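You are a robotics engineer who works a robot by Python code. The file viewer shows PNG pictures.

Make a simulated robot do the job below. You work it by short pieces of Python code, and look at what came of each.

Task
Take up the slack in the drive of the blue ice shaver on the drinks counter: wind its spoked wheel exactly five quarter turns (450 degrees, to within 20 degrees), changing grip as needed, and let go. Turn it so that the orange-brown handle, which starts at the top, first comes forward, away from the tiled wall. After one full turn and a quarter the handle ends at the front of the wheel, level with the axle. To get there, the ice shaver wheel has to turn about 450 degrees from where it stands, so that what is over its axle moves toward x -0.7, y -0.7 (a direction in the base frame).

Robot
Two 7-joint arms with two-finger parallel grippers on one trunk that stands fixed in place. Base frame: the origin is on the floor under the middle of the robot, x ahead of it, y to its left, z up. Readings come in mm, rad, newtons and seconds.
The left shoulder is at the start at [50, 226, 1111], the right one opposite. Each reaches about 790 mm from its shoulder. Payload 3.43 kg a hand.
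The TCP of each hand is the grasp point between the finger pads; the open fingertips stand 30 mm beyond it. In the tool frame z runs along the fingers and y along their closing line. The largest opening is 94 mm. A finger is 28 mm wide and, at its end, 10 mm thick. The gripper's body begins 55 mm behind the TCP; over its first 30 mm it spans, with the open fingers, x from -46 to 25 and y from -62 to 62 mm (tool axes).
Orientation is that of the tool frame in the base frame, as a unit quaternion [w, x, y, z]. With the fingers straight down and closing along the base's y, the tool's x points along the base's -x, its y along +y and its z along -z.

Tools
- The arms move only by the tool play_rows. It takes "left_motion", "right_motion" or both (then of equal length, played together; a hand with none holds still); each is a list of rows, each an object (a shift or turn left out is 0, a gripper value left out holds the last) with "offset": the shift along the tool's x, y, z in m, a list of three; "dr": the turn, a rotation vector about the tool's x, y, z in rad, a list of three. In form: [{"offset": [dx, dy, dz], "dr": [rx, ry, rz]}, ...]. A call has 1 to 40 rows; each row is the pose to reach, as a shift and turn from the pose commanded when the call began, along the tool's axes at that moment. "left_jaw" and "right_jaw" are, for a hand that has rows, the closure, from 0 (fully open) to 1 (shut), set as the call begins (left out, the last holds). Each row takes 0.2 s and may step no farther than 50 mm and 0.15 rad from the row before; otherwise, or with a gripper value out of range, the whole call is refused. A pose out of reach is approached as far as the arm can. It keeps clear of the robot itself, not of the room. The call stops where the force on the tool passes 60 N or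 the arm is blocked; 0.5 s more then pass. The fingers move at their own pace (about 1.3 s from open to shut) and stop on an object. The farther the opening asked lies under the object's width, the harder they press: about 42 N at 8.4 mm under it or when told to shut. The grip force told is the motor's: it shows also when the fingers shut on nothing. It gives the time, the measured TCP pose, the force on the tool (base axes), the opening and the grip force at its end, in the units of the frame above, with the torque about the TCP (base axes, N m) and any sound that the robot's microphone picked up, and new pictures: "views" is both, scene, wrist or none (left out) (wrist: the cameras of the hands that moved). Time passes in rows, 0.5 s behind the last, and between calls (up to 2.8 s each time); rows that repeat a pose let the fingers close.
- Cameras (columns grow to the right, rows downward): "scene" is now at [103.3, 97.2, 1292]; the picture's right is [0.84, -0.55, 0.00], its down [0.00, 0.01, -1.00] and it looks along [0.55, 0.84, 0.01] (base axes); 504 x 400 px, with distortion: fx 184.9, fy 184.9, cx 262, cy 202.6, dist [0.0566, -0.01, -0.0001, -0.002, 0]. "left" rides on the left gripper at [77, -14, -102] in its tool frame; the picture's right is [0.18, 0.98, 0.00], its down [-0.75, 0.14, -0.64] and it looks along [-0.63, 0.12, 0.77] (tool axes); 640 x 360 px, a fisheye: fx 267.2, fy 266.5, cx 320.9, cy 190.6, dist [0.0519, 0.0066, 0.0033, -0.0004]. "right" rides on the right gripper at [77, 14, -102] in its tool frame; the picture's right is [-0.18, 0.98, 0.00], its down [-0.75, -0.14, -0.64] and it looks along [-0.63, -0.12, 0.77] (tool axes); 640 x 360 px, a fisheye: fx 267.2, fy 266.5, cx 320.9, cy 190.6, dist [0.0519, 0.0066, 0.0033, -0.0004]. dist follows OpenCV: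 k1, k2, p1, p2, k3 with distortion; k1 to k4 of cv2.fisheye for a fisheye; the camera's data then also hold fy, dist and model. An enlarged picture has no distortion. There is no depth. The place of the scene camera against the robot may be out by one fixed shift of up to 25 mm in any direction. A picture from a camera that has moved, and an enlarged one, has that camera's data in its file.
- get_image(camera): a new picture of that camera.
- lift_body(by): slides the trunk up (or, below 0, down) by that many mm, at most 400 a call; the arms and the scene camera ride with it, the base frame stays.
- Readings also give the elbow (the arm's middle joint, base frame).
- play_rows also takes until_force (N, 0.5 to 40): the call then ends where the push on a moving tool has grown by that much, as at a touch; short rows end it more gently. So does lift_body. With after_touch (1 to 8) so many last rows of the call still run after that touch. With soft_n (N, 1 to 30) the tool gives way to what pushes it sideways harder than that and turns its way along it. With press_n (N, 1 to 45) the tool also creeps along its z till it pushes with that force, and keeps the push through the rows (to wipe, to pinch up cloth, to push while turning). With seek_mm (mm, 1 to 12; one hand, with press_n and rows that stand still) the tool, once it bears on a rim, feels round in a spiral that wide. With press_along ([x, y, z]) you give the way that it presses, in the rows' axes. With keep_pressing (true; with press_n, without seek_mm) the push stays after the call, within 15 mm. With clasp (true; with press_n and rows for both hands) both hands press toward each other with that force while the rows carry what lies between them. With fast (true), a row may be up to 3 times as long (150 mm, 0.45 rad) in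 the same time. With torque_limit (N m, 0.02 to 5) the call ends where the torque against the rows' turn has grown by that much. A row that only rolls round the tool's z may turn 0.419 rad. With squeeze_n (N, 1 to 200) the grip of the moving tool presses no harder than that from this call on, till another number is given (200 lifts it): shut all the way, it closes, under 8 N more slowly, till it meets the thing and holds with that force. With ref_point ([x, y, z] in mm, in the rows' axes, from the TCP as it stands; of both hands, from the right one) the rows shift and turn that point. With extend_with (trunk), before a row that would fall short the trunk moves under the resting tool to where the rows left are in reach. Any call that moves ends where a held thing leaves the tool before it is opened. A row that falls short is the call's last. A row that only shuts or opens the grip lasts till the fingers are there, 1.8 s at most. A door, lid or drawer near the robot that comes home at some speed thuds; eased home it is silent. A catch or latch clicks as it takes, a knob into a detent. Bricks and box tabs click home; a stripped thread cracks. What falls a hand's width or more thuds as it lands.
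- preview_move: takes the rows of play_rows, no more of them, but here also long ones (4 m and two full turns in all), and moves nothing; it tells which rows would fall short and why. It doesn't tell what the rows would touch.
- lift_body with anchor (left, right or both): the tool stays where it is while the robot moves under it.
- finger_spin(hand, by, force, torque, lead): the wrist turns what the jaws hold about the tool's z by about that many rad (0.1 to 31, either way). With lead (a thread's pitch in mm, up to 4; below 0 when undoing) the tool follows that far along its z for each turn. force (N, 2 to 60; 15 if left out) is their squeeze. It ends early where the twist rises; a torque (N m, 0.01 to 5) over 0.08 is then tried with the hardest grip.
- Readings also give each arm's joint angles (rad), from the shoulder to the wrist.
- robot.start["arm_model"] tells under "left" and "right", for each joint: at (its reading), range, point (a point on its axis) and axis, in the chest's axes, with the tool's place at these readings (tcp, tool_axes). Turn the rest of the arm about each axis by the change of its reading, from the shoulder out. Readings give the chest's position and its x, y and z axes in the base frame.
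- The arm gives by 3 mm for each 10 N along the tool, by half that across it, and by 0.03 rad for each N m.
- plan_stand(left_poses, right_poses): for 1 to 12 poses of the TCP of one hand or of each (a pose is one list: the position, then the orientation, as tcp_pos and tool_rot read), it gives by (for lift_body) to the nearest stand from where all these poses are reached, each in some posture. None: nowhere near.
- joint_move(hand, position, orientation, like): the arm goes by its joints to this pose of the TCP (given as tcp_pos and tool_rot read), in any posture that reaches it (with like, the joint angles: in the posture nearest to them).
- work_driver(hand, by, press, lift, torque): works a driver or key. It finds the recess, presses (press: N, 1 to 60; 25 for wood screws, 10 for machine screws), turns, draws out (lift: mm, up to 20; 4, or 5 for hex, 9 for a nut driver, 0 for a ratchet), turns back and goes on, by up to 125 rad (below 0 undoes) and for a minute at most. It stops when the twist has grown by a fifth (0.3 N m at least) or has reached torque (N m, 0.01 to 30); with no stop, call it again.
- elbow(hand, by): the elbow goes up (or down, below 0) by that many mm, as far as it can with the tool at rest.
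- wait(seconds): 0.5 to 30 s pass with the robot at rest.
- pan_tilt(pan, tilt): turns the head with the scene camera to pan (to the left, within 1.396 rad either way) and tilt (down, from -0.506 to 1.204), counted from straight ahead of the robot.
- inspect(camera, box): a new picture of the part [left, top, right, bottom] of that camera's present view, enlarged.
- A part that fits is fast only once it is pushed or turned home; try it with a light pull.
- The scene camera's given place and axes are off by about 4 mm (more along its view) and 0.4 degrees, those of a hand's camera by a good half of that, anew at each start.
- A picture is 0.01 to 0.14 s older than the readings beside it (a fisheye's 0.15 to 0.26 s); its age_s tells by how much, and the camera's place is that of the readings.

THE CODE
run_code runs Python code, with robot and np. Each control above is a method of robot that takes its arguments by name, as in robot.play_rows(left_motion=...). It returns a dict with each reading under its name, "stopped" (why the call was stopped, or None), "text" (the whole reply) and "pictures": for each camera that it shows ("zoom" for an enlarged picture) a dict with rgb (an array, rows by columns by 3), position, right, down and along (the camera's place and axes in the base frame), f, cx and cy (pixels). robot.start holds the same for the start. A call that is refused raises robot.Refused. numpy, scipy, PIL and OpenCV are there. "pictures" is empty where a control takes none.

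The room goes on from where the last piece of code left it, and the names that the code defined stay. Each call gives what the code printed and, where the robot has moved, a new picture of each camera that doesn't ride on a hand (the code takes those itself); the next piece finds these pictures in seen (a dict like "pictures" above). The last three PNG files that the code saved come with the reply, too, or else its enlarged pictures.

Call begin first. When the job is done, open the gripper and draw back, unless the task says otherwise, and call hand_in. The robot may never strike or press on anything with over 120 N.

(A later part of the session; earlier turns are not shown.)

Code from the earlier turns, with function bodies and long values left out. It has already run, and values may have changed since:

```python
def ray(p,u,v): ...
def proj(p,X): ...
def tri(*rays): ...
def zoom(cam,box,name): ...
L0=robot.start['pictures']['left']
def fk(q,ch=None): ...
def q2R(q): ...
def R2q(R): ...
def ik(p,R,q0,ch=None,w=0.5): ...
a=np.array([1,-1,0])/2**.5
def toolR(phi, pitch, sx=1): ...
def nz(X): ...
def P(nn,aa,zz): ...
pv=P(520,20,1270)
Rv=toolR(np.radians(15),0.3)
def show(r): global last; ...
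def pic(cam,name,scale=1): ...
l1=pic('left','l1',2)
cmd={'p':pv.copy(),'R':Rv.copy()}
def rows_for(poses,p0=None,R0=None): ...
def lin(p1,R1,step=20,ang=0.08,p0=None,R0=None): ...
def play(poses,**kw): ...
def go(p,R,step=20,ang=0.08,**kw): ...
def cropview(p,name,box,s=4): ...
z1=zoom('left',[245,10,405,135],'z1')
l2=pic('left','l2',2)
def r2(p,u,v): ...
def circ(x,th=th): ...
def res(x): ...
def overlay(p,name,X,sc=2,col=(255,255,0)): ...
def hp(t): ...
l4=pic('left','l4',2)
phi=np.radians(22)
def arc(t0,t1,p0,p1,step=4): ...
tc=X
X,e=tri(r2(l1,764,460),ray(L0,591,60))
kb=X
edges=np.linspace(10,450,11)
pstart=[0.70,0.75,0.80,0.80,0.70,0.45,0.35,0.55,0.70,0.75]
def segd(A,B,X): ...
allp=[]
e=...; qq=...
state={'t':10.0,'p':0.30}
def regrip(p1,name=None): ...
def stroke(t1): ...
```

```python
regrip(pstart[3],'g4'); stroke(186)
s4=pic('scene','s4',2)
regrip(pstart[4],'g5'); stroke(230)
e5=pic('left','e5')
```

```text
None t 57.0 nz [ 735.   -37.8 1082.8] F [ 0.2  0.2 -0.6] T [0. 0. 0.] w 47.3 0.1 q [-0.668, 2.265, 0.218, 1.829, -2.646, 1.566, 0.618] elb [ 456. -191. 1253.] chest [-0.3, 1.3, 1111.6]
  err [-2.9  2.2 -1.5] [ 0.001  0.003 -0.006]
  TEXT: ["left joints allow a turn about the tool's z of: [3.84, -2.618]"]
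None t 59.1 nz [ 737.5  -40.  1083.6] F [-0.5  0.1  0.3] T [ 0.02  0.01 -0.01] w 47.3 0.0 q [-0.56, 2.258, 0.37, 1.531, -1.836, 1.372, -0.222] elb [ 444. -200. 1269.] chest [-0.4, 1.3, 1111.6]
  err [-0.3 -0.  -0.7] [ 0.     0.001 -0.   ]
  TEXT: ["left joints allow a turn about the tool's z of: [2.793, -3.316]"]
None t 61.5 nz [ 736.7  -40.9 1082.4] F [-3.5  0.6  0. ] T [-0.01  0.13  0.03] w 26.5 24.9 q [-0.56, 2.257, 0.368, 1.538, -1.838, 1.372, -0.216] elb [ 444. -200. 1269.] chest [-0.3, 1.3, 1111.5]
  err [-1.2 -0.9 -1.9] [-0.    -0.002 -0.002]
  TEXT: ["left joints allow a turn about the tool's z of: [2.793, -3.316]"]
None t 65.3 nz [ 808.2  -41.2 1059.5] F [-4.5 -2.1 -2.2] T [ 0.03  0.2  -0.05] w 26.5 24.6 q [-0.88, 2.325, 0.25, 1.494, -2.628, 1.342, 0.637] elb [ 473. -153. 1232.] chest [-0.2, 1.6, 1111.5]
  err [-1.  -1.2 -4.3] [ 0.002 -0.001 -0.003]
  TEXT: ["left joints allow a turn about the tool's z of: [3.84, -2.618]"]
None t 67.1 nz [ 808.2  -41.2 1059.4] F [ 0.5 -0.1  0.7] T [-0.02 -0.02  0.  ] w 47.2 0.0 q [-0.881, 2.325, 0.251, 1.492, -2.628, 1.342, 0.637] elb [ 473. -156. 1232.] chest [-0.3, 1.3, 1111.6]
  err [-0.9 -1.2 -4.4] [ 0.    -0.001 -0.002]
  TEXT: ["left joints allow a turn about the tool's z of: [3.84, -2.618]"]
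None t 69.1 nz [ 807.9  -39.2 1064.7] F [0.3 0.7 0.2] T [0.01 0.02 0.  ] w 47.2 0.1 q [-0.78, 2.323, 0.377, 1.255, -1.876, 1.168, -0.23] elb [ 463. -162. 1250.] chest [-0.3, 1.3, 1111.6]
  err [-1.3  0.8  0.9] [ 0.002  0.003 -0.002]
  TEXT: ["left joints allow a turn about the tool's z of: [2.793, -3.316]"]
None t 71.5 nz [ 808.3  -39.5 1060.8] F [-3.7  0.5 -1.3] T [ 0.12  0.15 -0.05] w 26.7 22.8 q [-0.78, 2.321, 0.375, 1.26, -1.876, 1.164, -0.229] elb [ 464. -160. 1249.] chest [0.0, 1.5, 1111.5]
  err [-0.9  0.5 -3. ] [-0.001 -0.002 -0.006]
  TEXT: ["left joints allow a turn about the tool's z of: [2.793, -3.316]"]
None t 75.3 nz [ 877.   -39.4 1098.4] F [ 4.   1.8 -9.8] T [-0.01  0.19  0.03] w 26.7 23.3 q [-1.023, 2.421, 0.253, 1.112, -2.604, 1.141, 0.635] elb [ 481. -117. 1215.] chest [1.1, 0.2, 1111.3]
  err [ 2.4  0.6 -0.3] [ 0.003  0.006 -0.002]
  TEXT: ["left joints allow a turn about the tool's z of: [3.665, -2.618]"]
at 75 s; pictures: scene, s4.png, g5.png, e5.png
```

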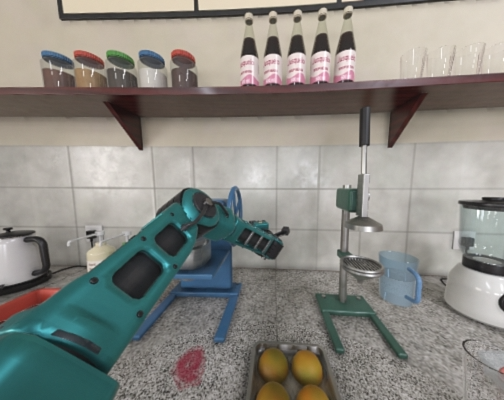

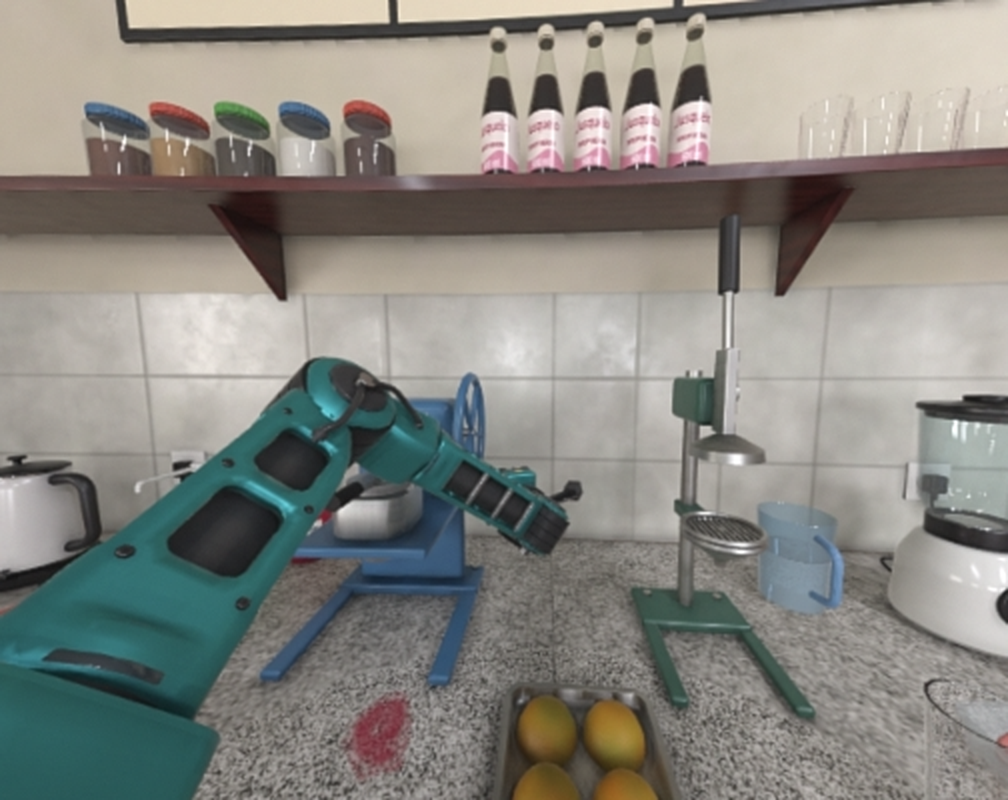

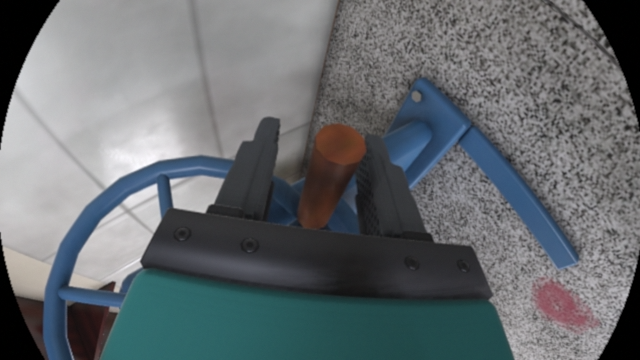

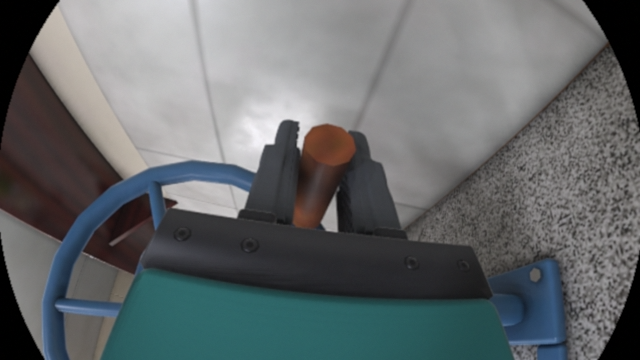

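```python
C=P(799.0,-40,1160.2); RW=101.0
regrip(pstart[5],'g6'); stroke(274)
regrip(pstart[6],'g7'); stroke(318)
e7=pic('left','e7')
```

```text
None t 77.1 nz [ 875.8  -39.2 1097.8] F [-0.3 -0.6  0.2] T [-0.02 -0.02  0.04] w 47.5 0.0 q [-1.021, 2.419, 0.253, 1.114, -2.602, 1.141, 0.634] elb [ 478. -118. 1216.] chest [0.1, 0.6, 1111.3]
  err [ 1.2  0.8 -0.9] [ 0.003  0.006 -0.002]
  TEXT: ["left joints allow a turn about the tool's z of: [3.665, -2.443]"]
None t 78.7 nz [ 876.2  -40.5 1095. ] F [-0.1 -0.2  0.4] T [ 0.04 -0.03 -0.02] w 47.5 0.0 q [-0.948, 2.409, 0.375, 0.958, -1.986, 0.988, -0.138] elb [ 475. -125. 1230.] chest [0.1, 0.6, 1111.2]
  err [-0.2 -0.5 -0.3] [-0.004 -0.    -0.001]
  TEXT: ["left joints allow a turn about the tool's z of: [2.793, -3.316]"]
None t 81.1 nz [ 875.7  -39.2 1096.5] F [1.1 0.  1.8] T [ 0.01 -0.04  0.02] w 26.5 24.9 q [-0.946, 2.409, 0.377, 0.956, -1.984, 0.988, -0.141] elb [ 476. -124. 1231.] chest [0.0, 0.5, 1111.3]
  err [-0.7  0.8  1.2] [-0.005 -0.002 -0.001]
  TEXT: ["left joints allow a turn about the tool's z of: [2.793, -3.316]"]
None t 85.1 nz [ 900.4  -39.  1167.3] F [-1.1 -0.1 -4.7] T [-0.08  0.22 -0.06] w 26.5 24.2 q [-1.089, 2.496, 0.199, 0.867, -2.676, 1.112, 0.766] elb [ 480.  -93. 1209.] chest [0.4, 1.0, 1111.3]
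  err [0.7 1.  0.1] [-0.     0.008 -0.004]
  TEXT: ["left joints allow a turn about the tool's z of: [3.84, -2.269]"]
None t 86.5 nz [ 900.   -39.2 1167.4] F [0.1 0.3 0.2] T [-0.06  0.04  0.  ] w 47.0 0.1 q [-1.084, 2.494, 0.199, 0.871, -2.669, 1.107, 0.757] elb [ 479.  -91. 1210.] chest [0.1, 0.6, 1111.3]
  err [0.3 0.8 0.2] [ 0.001 -0.001 -0.004]
  TEXT: ["left joints allow a turn about the tool's z of: [3.84, -2.269]"]
None t 88.4 nz [ 901.   -40.3 1167.1] F [0.5 0.1 0.2] T [-0.02 -0.04  0.04] w 47.0 0.1 q [-0.965, 2.478, 0.391, 0.719, -1.909, 0.93, -0.291] elb [ 472. -106. 1235.] chest [0.1, 0.7, 1111.2]
  err [ 1.2 -0.3 -0.1] [-0.003 -0.005 -0.003]
  TEXT: ["left joints allow a turn about the tool's z of: [2.618, -3.316]"]
None t 90.8 nz [ 900.9  -40.  1167.5] F [-0.1 -0.  -1.3] T [-0.02 -0.02  0.  ] w 26.2 25.0 q [-0.965, 2.478, 0.391, 0.719, -1.908, 0.93, -0.293] elb [ 472. -103. 1233.] chest [0.1, 0.6, 1111.2]
  err [ 1.1 -0.   0.3] [-0.002 -0.005 -0.005]
  TEXT: ["left joints allow a turn about the tool's z of: [2.618, -3.316]"]
None t 94.7 nz [ 867.8  -39.2 1234.4] F [ 2.1  0.5 -3.5] T [-0.02  0.19  0.01] w 26.2 24.5 q [-0.876, 2.489, 0.15, 1.054, -2.744, 1.225, 0.759] elb [ 463. -113. 1251.] chest [0.7, -0.1, 1110.2]
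  err [ 1.2  0.8 -0.9] [-0.001  0.007 -0.002]
  TEXT: ["left joints allow a turn about the tool's z of: [3.84, -2.269]"]
at 95 s; pictures: scene, g6.png, g7.png, e7.png
```

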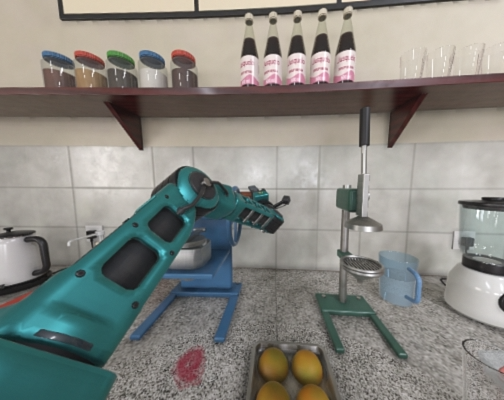

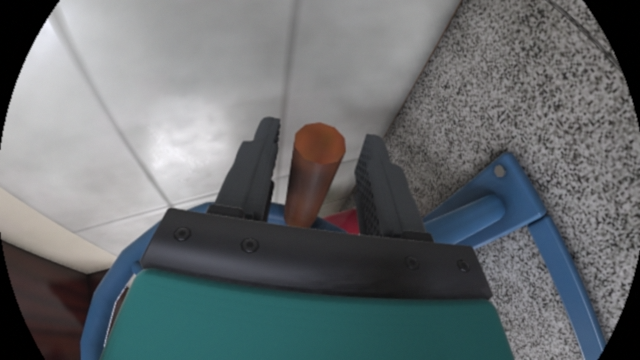

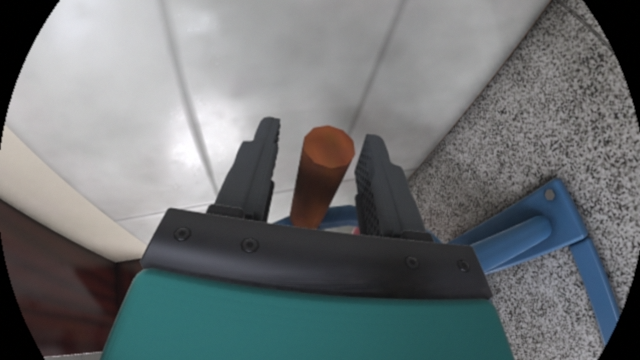

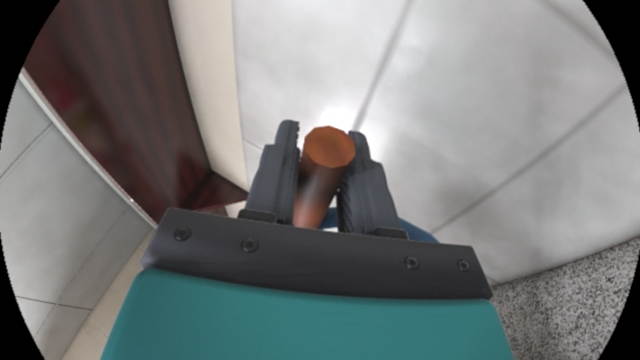

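```python
regrip(0.50,'g8'); stroke(362)
regrip(pstart[8],'g9'); stroke(406)
regrip(pstart[9],'g10'); stroke(450)
e10=pic('left','e10')
```

```text
None t 96.5 nz [ 867.2  -39.2 1235.4] F [1.1 0.4 0.7] T [-0.03 -0.03 -0.01] w 47.4 0.1 q [-0.874, 2.489, 0.15, 1.054, -2.744, 1.227, 0.759] elb [ 465. -110. 1248.] chest [0.2, -0.6, 1110.2]
  err [0.6 0.8 0.1] [-0.001  0.007 -0.002]
  TEXT: ["left joints allow a turn about the tool's z of: [3.84, -2.269]"]
None t 99.0 nz [ 868.   -40.4 1233.5] F [ 0.6 -0.1 -0.1] T [0.04 0.01 0.01] w 47.4 0.0 q [-0.855, 2.494, 0.553, 0.648, -1.803, 1.136, -0.641] elb [ 458. -107. 1261.] chest [0.2, -0.5, 1109.7]
  err [ 1.4 -0.4 -1.8] [ 0.003 -0.    -0.   ]
  TEXT: ["left joints allow a turn about the tool's z of: [2.269, -3.665]"]
None t 101.4 nz [ 867.5  -40.2 1233.1] F [-3.   0.3  0.3] T [-0.01  0.01 -0.02] w 26.0 24.1 q [-0.853, 2.492, 0.553, 0.651, -1.803, 1.138, -0.639] elb [ 462. -108. 1262.] chest [0.3, -0.4, 1109.7]
  err [ 1.  -0.2 -2.2] [ 0.005 -0.004 -0.003]
  TEXT: ["left joints allow a turn about the tool's z of: [2.269, -3.665]"]
None t 105.2 nz [ 797.6  -39.9 1258.6] F [ 3.6  0.2 -9.9] T [0.04 0.15 0.  ] w 26.2 24.5 q [-0.555, 2.325, 0.29, 1.477, -2.777, 1.396, 0.438] elb [ 438. -187. 1284.] chest [1.4, 1.0, 1110.7]
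  err [ 2.1  0.1 -2.5] [ 0.005  0.005 -0.006]
  TEXT: ["left joints allow a turn about the tool's z of: [3.665, -2.618]"]
None t 107.0 nz [ 796.   -40.2 1260.8] F [ 0.6 -0.2 -0.3] T [ 0.01  0.03 -0.03] w 47.3 0.0 q [-0.555, 2.323, 0.29, 1.478, -2.777, 1.396, 0.438] elb [ 438. -187. 1284.] chest [-0.2, -0.1, 1110.0]
  err [ 0.5 -0.2 -0.3] [ 0.005  0.005 -0.006]
  TEXT: ["left joints allow a turn about the tool's z of: [3.665, -2.618]"]
None t 109.5 nz [ 795.8  -39.9 1260.6] F [ 0.3 -0.7 -0.7] T [-0.02  0.01 -0.01] w 47.3 0.1 q [-0.627, 2.468, 0.546, 0.887, -1.707, 1.408, -0.71] elb [ 433. -142. 1296.] chest [-0.3, -0.0, 1110.0]
  err [ 0.3  0.1 -0.5] [-0.003 -0.002  0.002]
  TEXT: ["left joints allow a turn about the tool's z of: [2.269, -3.665]"]
None t 111.9 nz [ 795.2  -39.6 1262.3] F [ 1.2 -0.8  1.9] T [-0.16  0.06  0.02] w 26.2 24.7 q [-0.627, 2.471, 0.545, 0.883, -1.709, 1.408, -0.71] elb [ 430. -138. 1299.] chest [-0.4, -0.2, 1110.0]
  err [-0.3  0.4  1.2] [ 0.002 -0.     0.004]
  TEXT: ["left joints allow a turn about the tool's z of: [2.269, -3.665]"]
None t 115.7 nz [ 727.   -39.5 1230.6] F [2.8 2.5 2.3] T [-0.04  0.24 -0.01] w 26.2 24.5 q [-0.353, 2.292, 0.244, 1.805, -2.59, 1.543, 0.34] elb [ 414. -219. 1296.] chest [0.1, -0.3, 1110.3]
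  err [0.6 0.5 0.2] [ 0.     0.007 -0.005]
  TEXT: ["left joints allow a turn about the tool's z of: [3.491, -2.967]"]
None t 117.5 nz [ 726.8  -39.5 1230.5] F [ 0.1  0.8 -0.3] T [-0.    0.03  0.02] w 47.4 0.0 q [-0.354, 2.293, 0.244, 1.805, -2.59, 1.543, 0.342] elb [ 416. -219. 1297.] chest [-0.2, -0.1, 1110.3]
  err [0.5 0.5 0.1] [-0.002  0.008 -0.005]
  TEXT: ["left joints allow a turn about the tool's z of: [3.491, -2.967]"]
None t 119.7 nz [ 726.9  -39.7 1230.9] F [-0.3  0.8 -0.6] T [-0.07 -0.    0.02] w 47.4 0.0 q [-0.398, 2.374, 0.461, 1.335, -1.717, 1.527, -0.492] elb [ 414. -194. 1309.] chest [-0.2, -0.1, 1110.3]
  err [0.6 0.3 0.5] [-0.002 -0.004 -0.004]
  TEXT: ["left joints allow a turn about the tool's z of: [2.443, -3.491]"]
None t 122.1 nz [ 726.5  -39.6 1230.9] F [-0.1 -1.1  2. ] T [0.01 0.07 0.02] w 26.3 22.8 q [-0.394, 2.374, 0.457, 1.342, -1.723, 1.524, -0.485] elb [ 413. -196. 1313.] chest [-0.4, -0.2, 1110.3]
  err [0.1 0.4 0.5] [-0.002  0.004 -0.004]
  TEXT: ["left joints allow a turn about the tool's z of: [2.443, -3.491]"]
None t 125.9 nz [ 696.9  -40.  1161.6] F [-2.5 -0.2  1.8] T [-0.07  0.24 -0.03] w 26.3 23.0 q [-0.415, 2.278, 0.194, 1.967, -2.592, 1.651, 0.499] elb [ 424. -217. 1284.] chest [-0.6, -0.4, 1109.6]
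  err [-1.1  0.   1.4] [ 0.     0.006 -0.001]
  TEXT: ["left joints allow a turn about the tool's z of: [3.665, -2.793]"]
at 126 s; pictures: scene, g9.png, g10.png, e10.png
```

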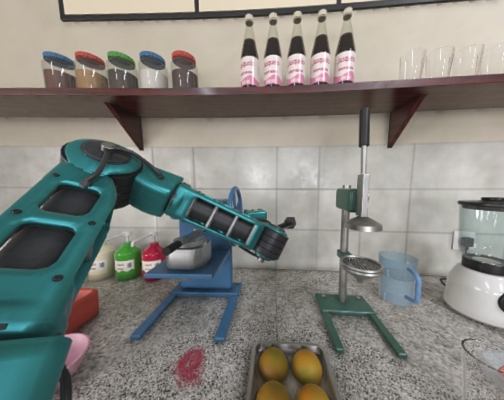

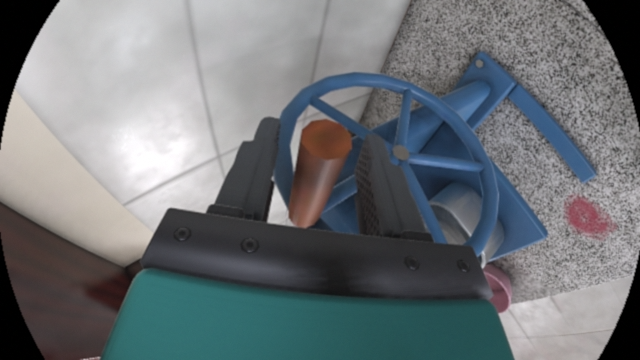

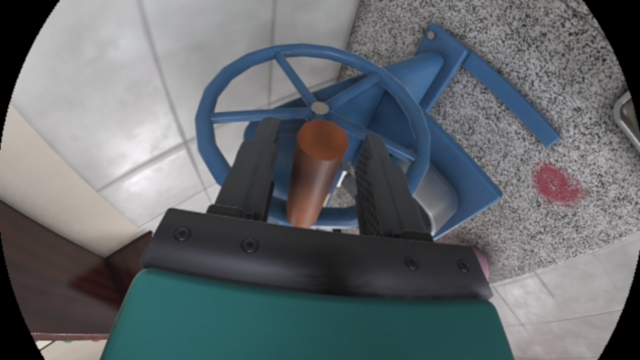

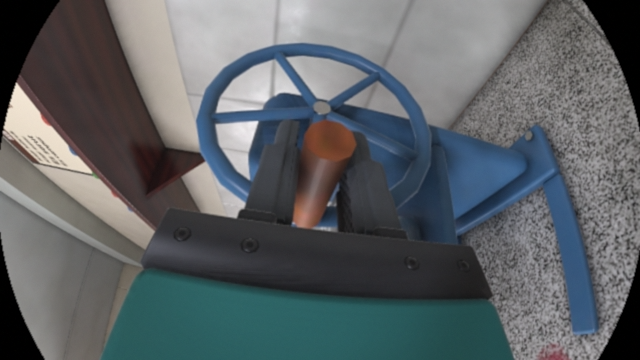

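```python
r=play([(cmd['p'],cmd['R'])]*6,left_jaw=0.0)
r=go(cmd['p']-70*cmd['R'][:,2]+35*a,cmd['R'],step=10,until_force=8)
assert r['stopped'] is None
r=go(P(600,30,1170),toolR(np.radians(22),0.05),step=12); robot.wait(seconds=0.5)
f0=pic('left','f0',2)
r=go(pv,Rv,step=15)
r=robot.wait(seconds=10); show(r)
f1=pic('left','f1',2)
zf=zoom('left',[245,10,405,135],'zf')
```

```text
None t 128.3 nz [ 696.9  -40.8 1159.9] F [-0.5 -0.4 -0.8] T [ 0.01 -0.    0.03] w 94.2 0.0 q [-0.412, 2.276, 0.194, 1.965, -2.588, 1.646, 0.494] elb [ 425. -218. 1287.] chest [-0.2, -0.1, 1109.6]
  err [-1.1 -0.8 -0.3] [-0.    -0.001 -0.001]
  TEXT: ["left joints allow a turn about the tool's z of: [3.665, -2.793]"]
None t 132.3 nz [ 633.1   21.4 1159. ] F [ 0.3 -1.   0.3] T [ 0.01 -0.01 -0.02] w 94.2 0.0 q [-0.539, 2.447, 0.394, 2.054, -2.398, 1.85, 0.597] elb [ 427. -160. 1306.] chest [-0.1, -0.2, 1109.6]
  err [ 0.   0.1 -0. ] [-0.    -0.001 -0.001]
  TEXT: ["left joints allow a turn about the tool's z of: [3.665, -2.618]"]
None t 133.3 nz [ 600.8   29.3 1170.8] F [-0.2  0.4  0.4] T [0. 0. 0.] w 94.2 0.0 q [-0.501, 2.459, 0.485, 2.119, -2.278, 1.908, 0.553] elb [ 418. -165. 1312.] chest [-0.1, -0.1, 1110.1]
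  err [ 0.8 -0.7  0.8] [-0.     0.001 -0.004]
  TEXT: ["left joints allow a turn about the tool's z of: [3.491, -2.443]"]
None t 135.9 nz [ 519.1   19.4 1270.6] F [ 0.4 -0.4 -0.1] T [-0.01  0.01  0.02] w 94.2 0.0 q [-0.157, 2.405, 0.744, 2.136, -1.862, 1.911, 0.148] elb [ 370. -225. 1338.] chest [-0.3, -0.2, 1110.5]
  err [-0.9 -0.6  0.6] [-0.     0.003 -0.004]
  TEXT: ["left joints allow a turn about the tool's z of: [3.142, -2.793]"]
None t 145.9 nz [ 519.3   19.5 1270.4] F [-0.6 -0.1  0.3] T [0.   0.04 0.02] w 94.2 0.0 q [-0.159, 2.407, 0.744, 2.136, -1.864, 1.913, 0.15] elb [ 368. -225. 1340.] chest [-0.2, -0.1, 1110.5]
zf 3.38 times; it has an f, cx and cy of its own (640, 640, 3)
at 146 s; pictures: scene, f0.png, f1.png, zf.png
```

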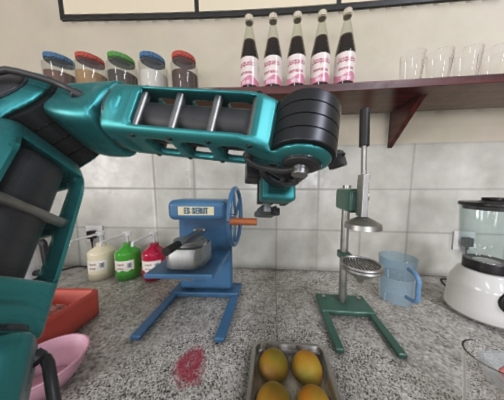

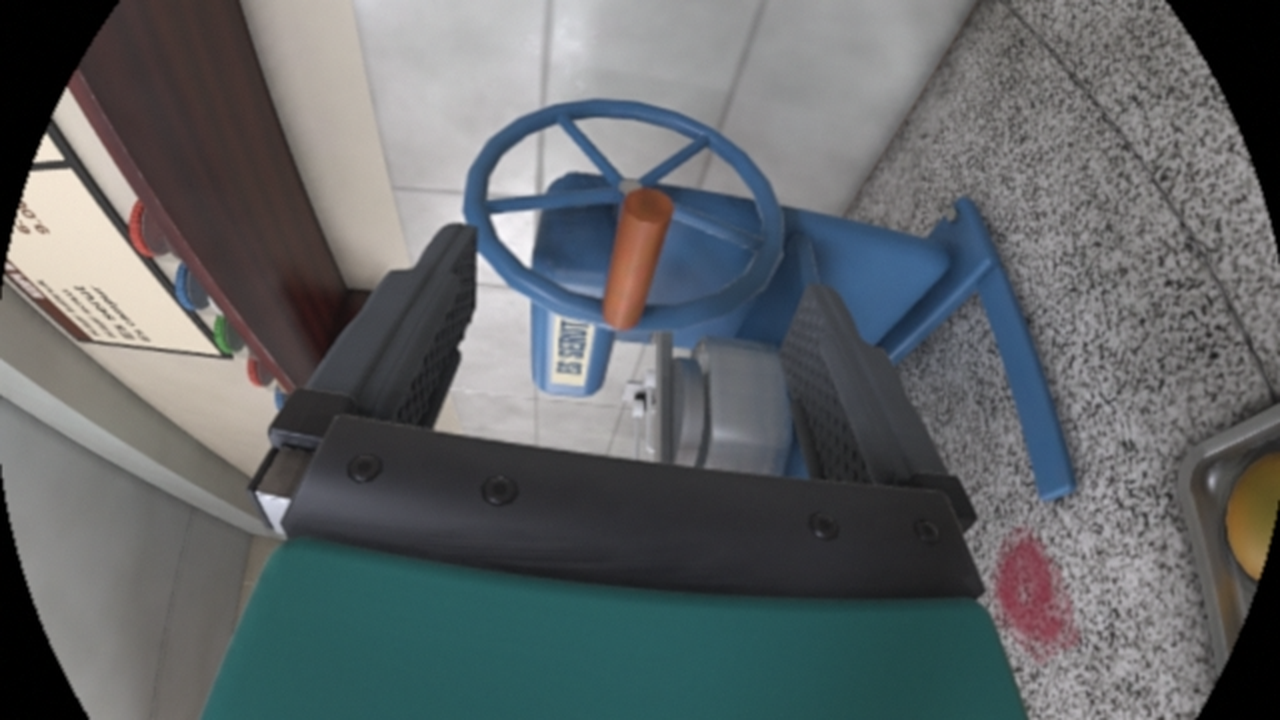

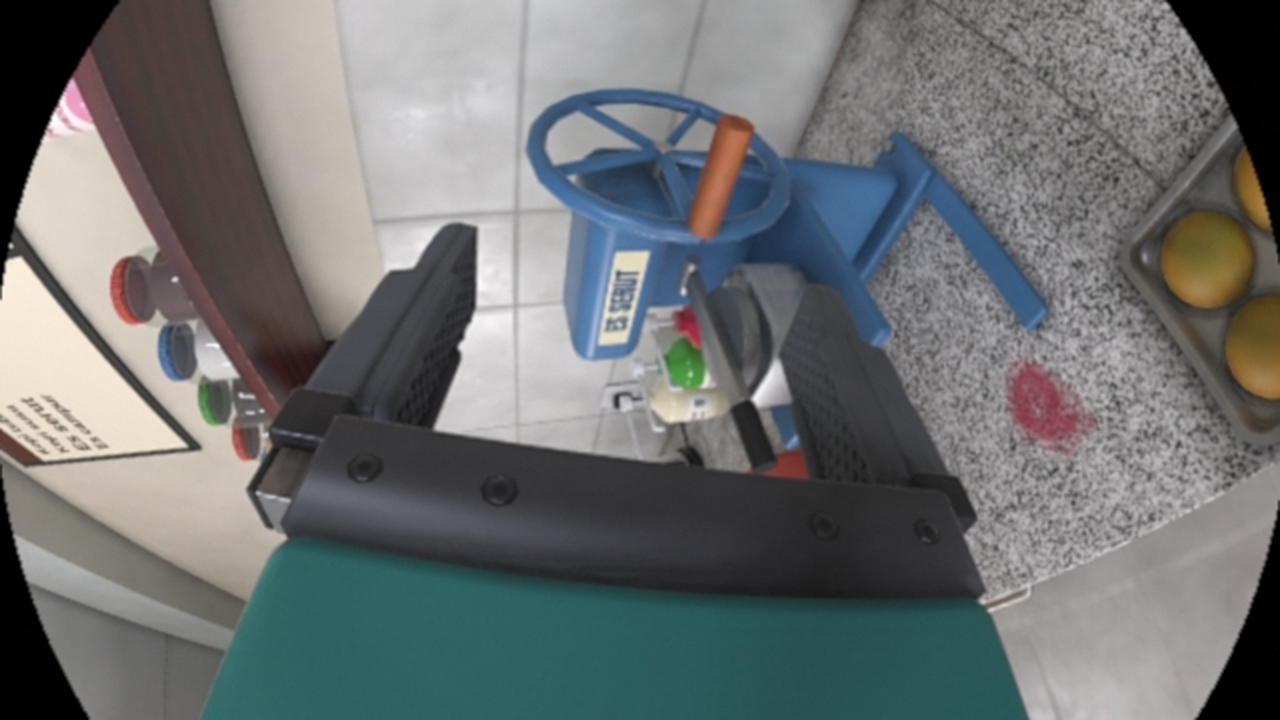

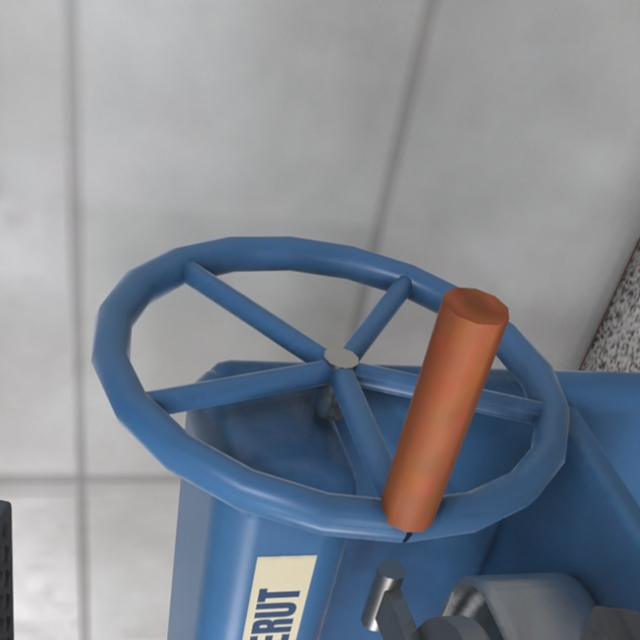

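```python
def onplane(r_,aa):
    o,d=r_; return nz(o+d*(aa-o@a)/(d@a))
def ang(X,h): return np.degrees(np.arctan2(-(X[0]-h[0]),X[2]-h[2]))
h0=onplane(ray(z1,336,359),-90); t0=onplane(ray(z1,105,131),-13)
h1=onplane(ray(zf,341,357),-90); t1=onplane(ray(zf,476,306),-13); t2=onplane(r2(f0,649,207),-13)
print(h0,t0,ang(t0,h0)); print(h1,t1,ang(t1,h1),t2,ang(t2,h1)); print('total',360+ang(t1,h1)-ang(t0,h0))
```

```text
[ 801.223  -90.    1161.005] [ 804.426  -13.    1260.558] -1.8429848609894968
[ 797.446  -90.    1161.269] [ 699.282  -13.    1162.147] 89.48781257300965 [ 698.665  -13.    1162.488] 89.29324078263163
total 451.3307974339991
at 146 s; pictures: none, as the robot has not moved
```

Request:
hand_in()

```text
Handed in.
```

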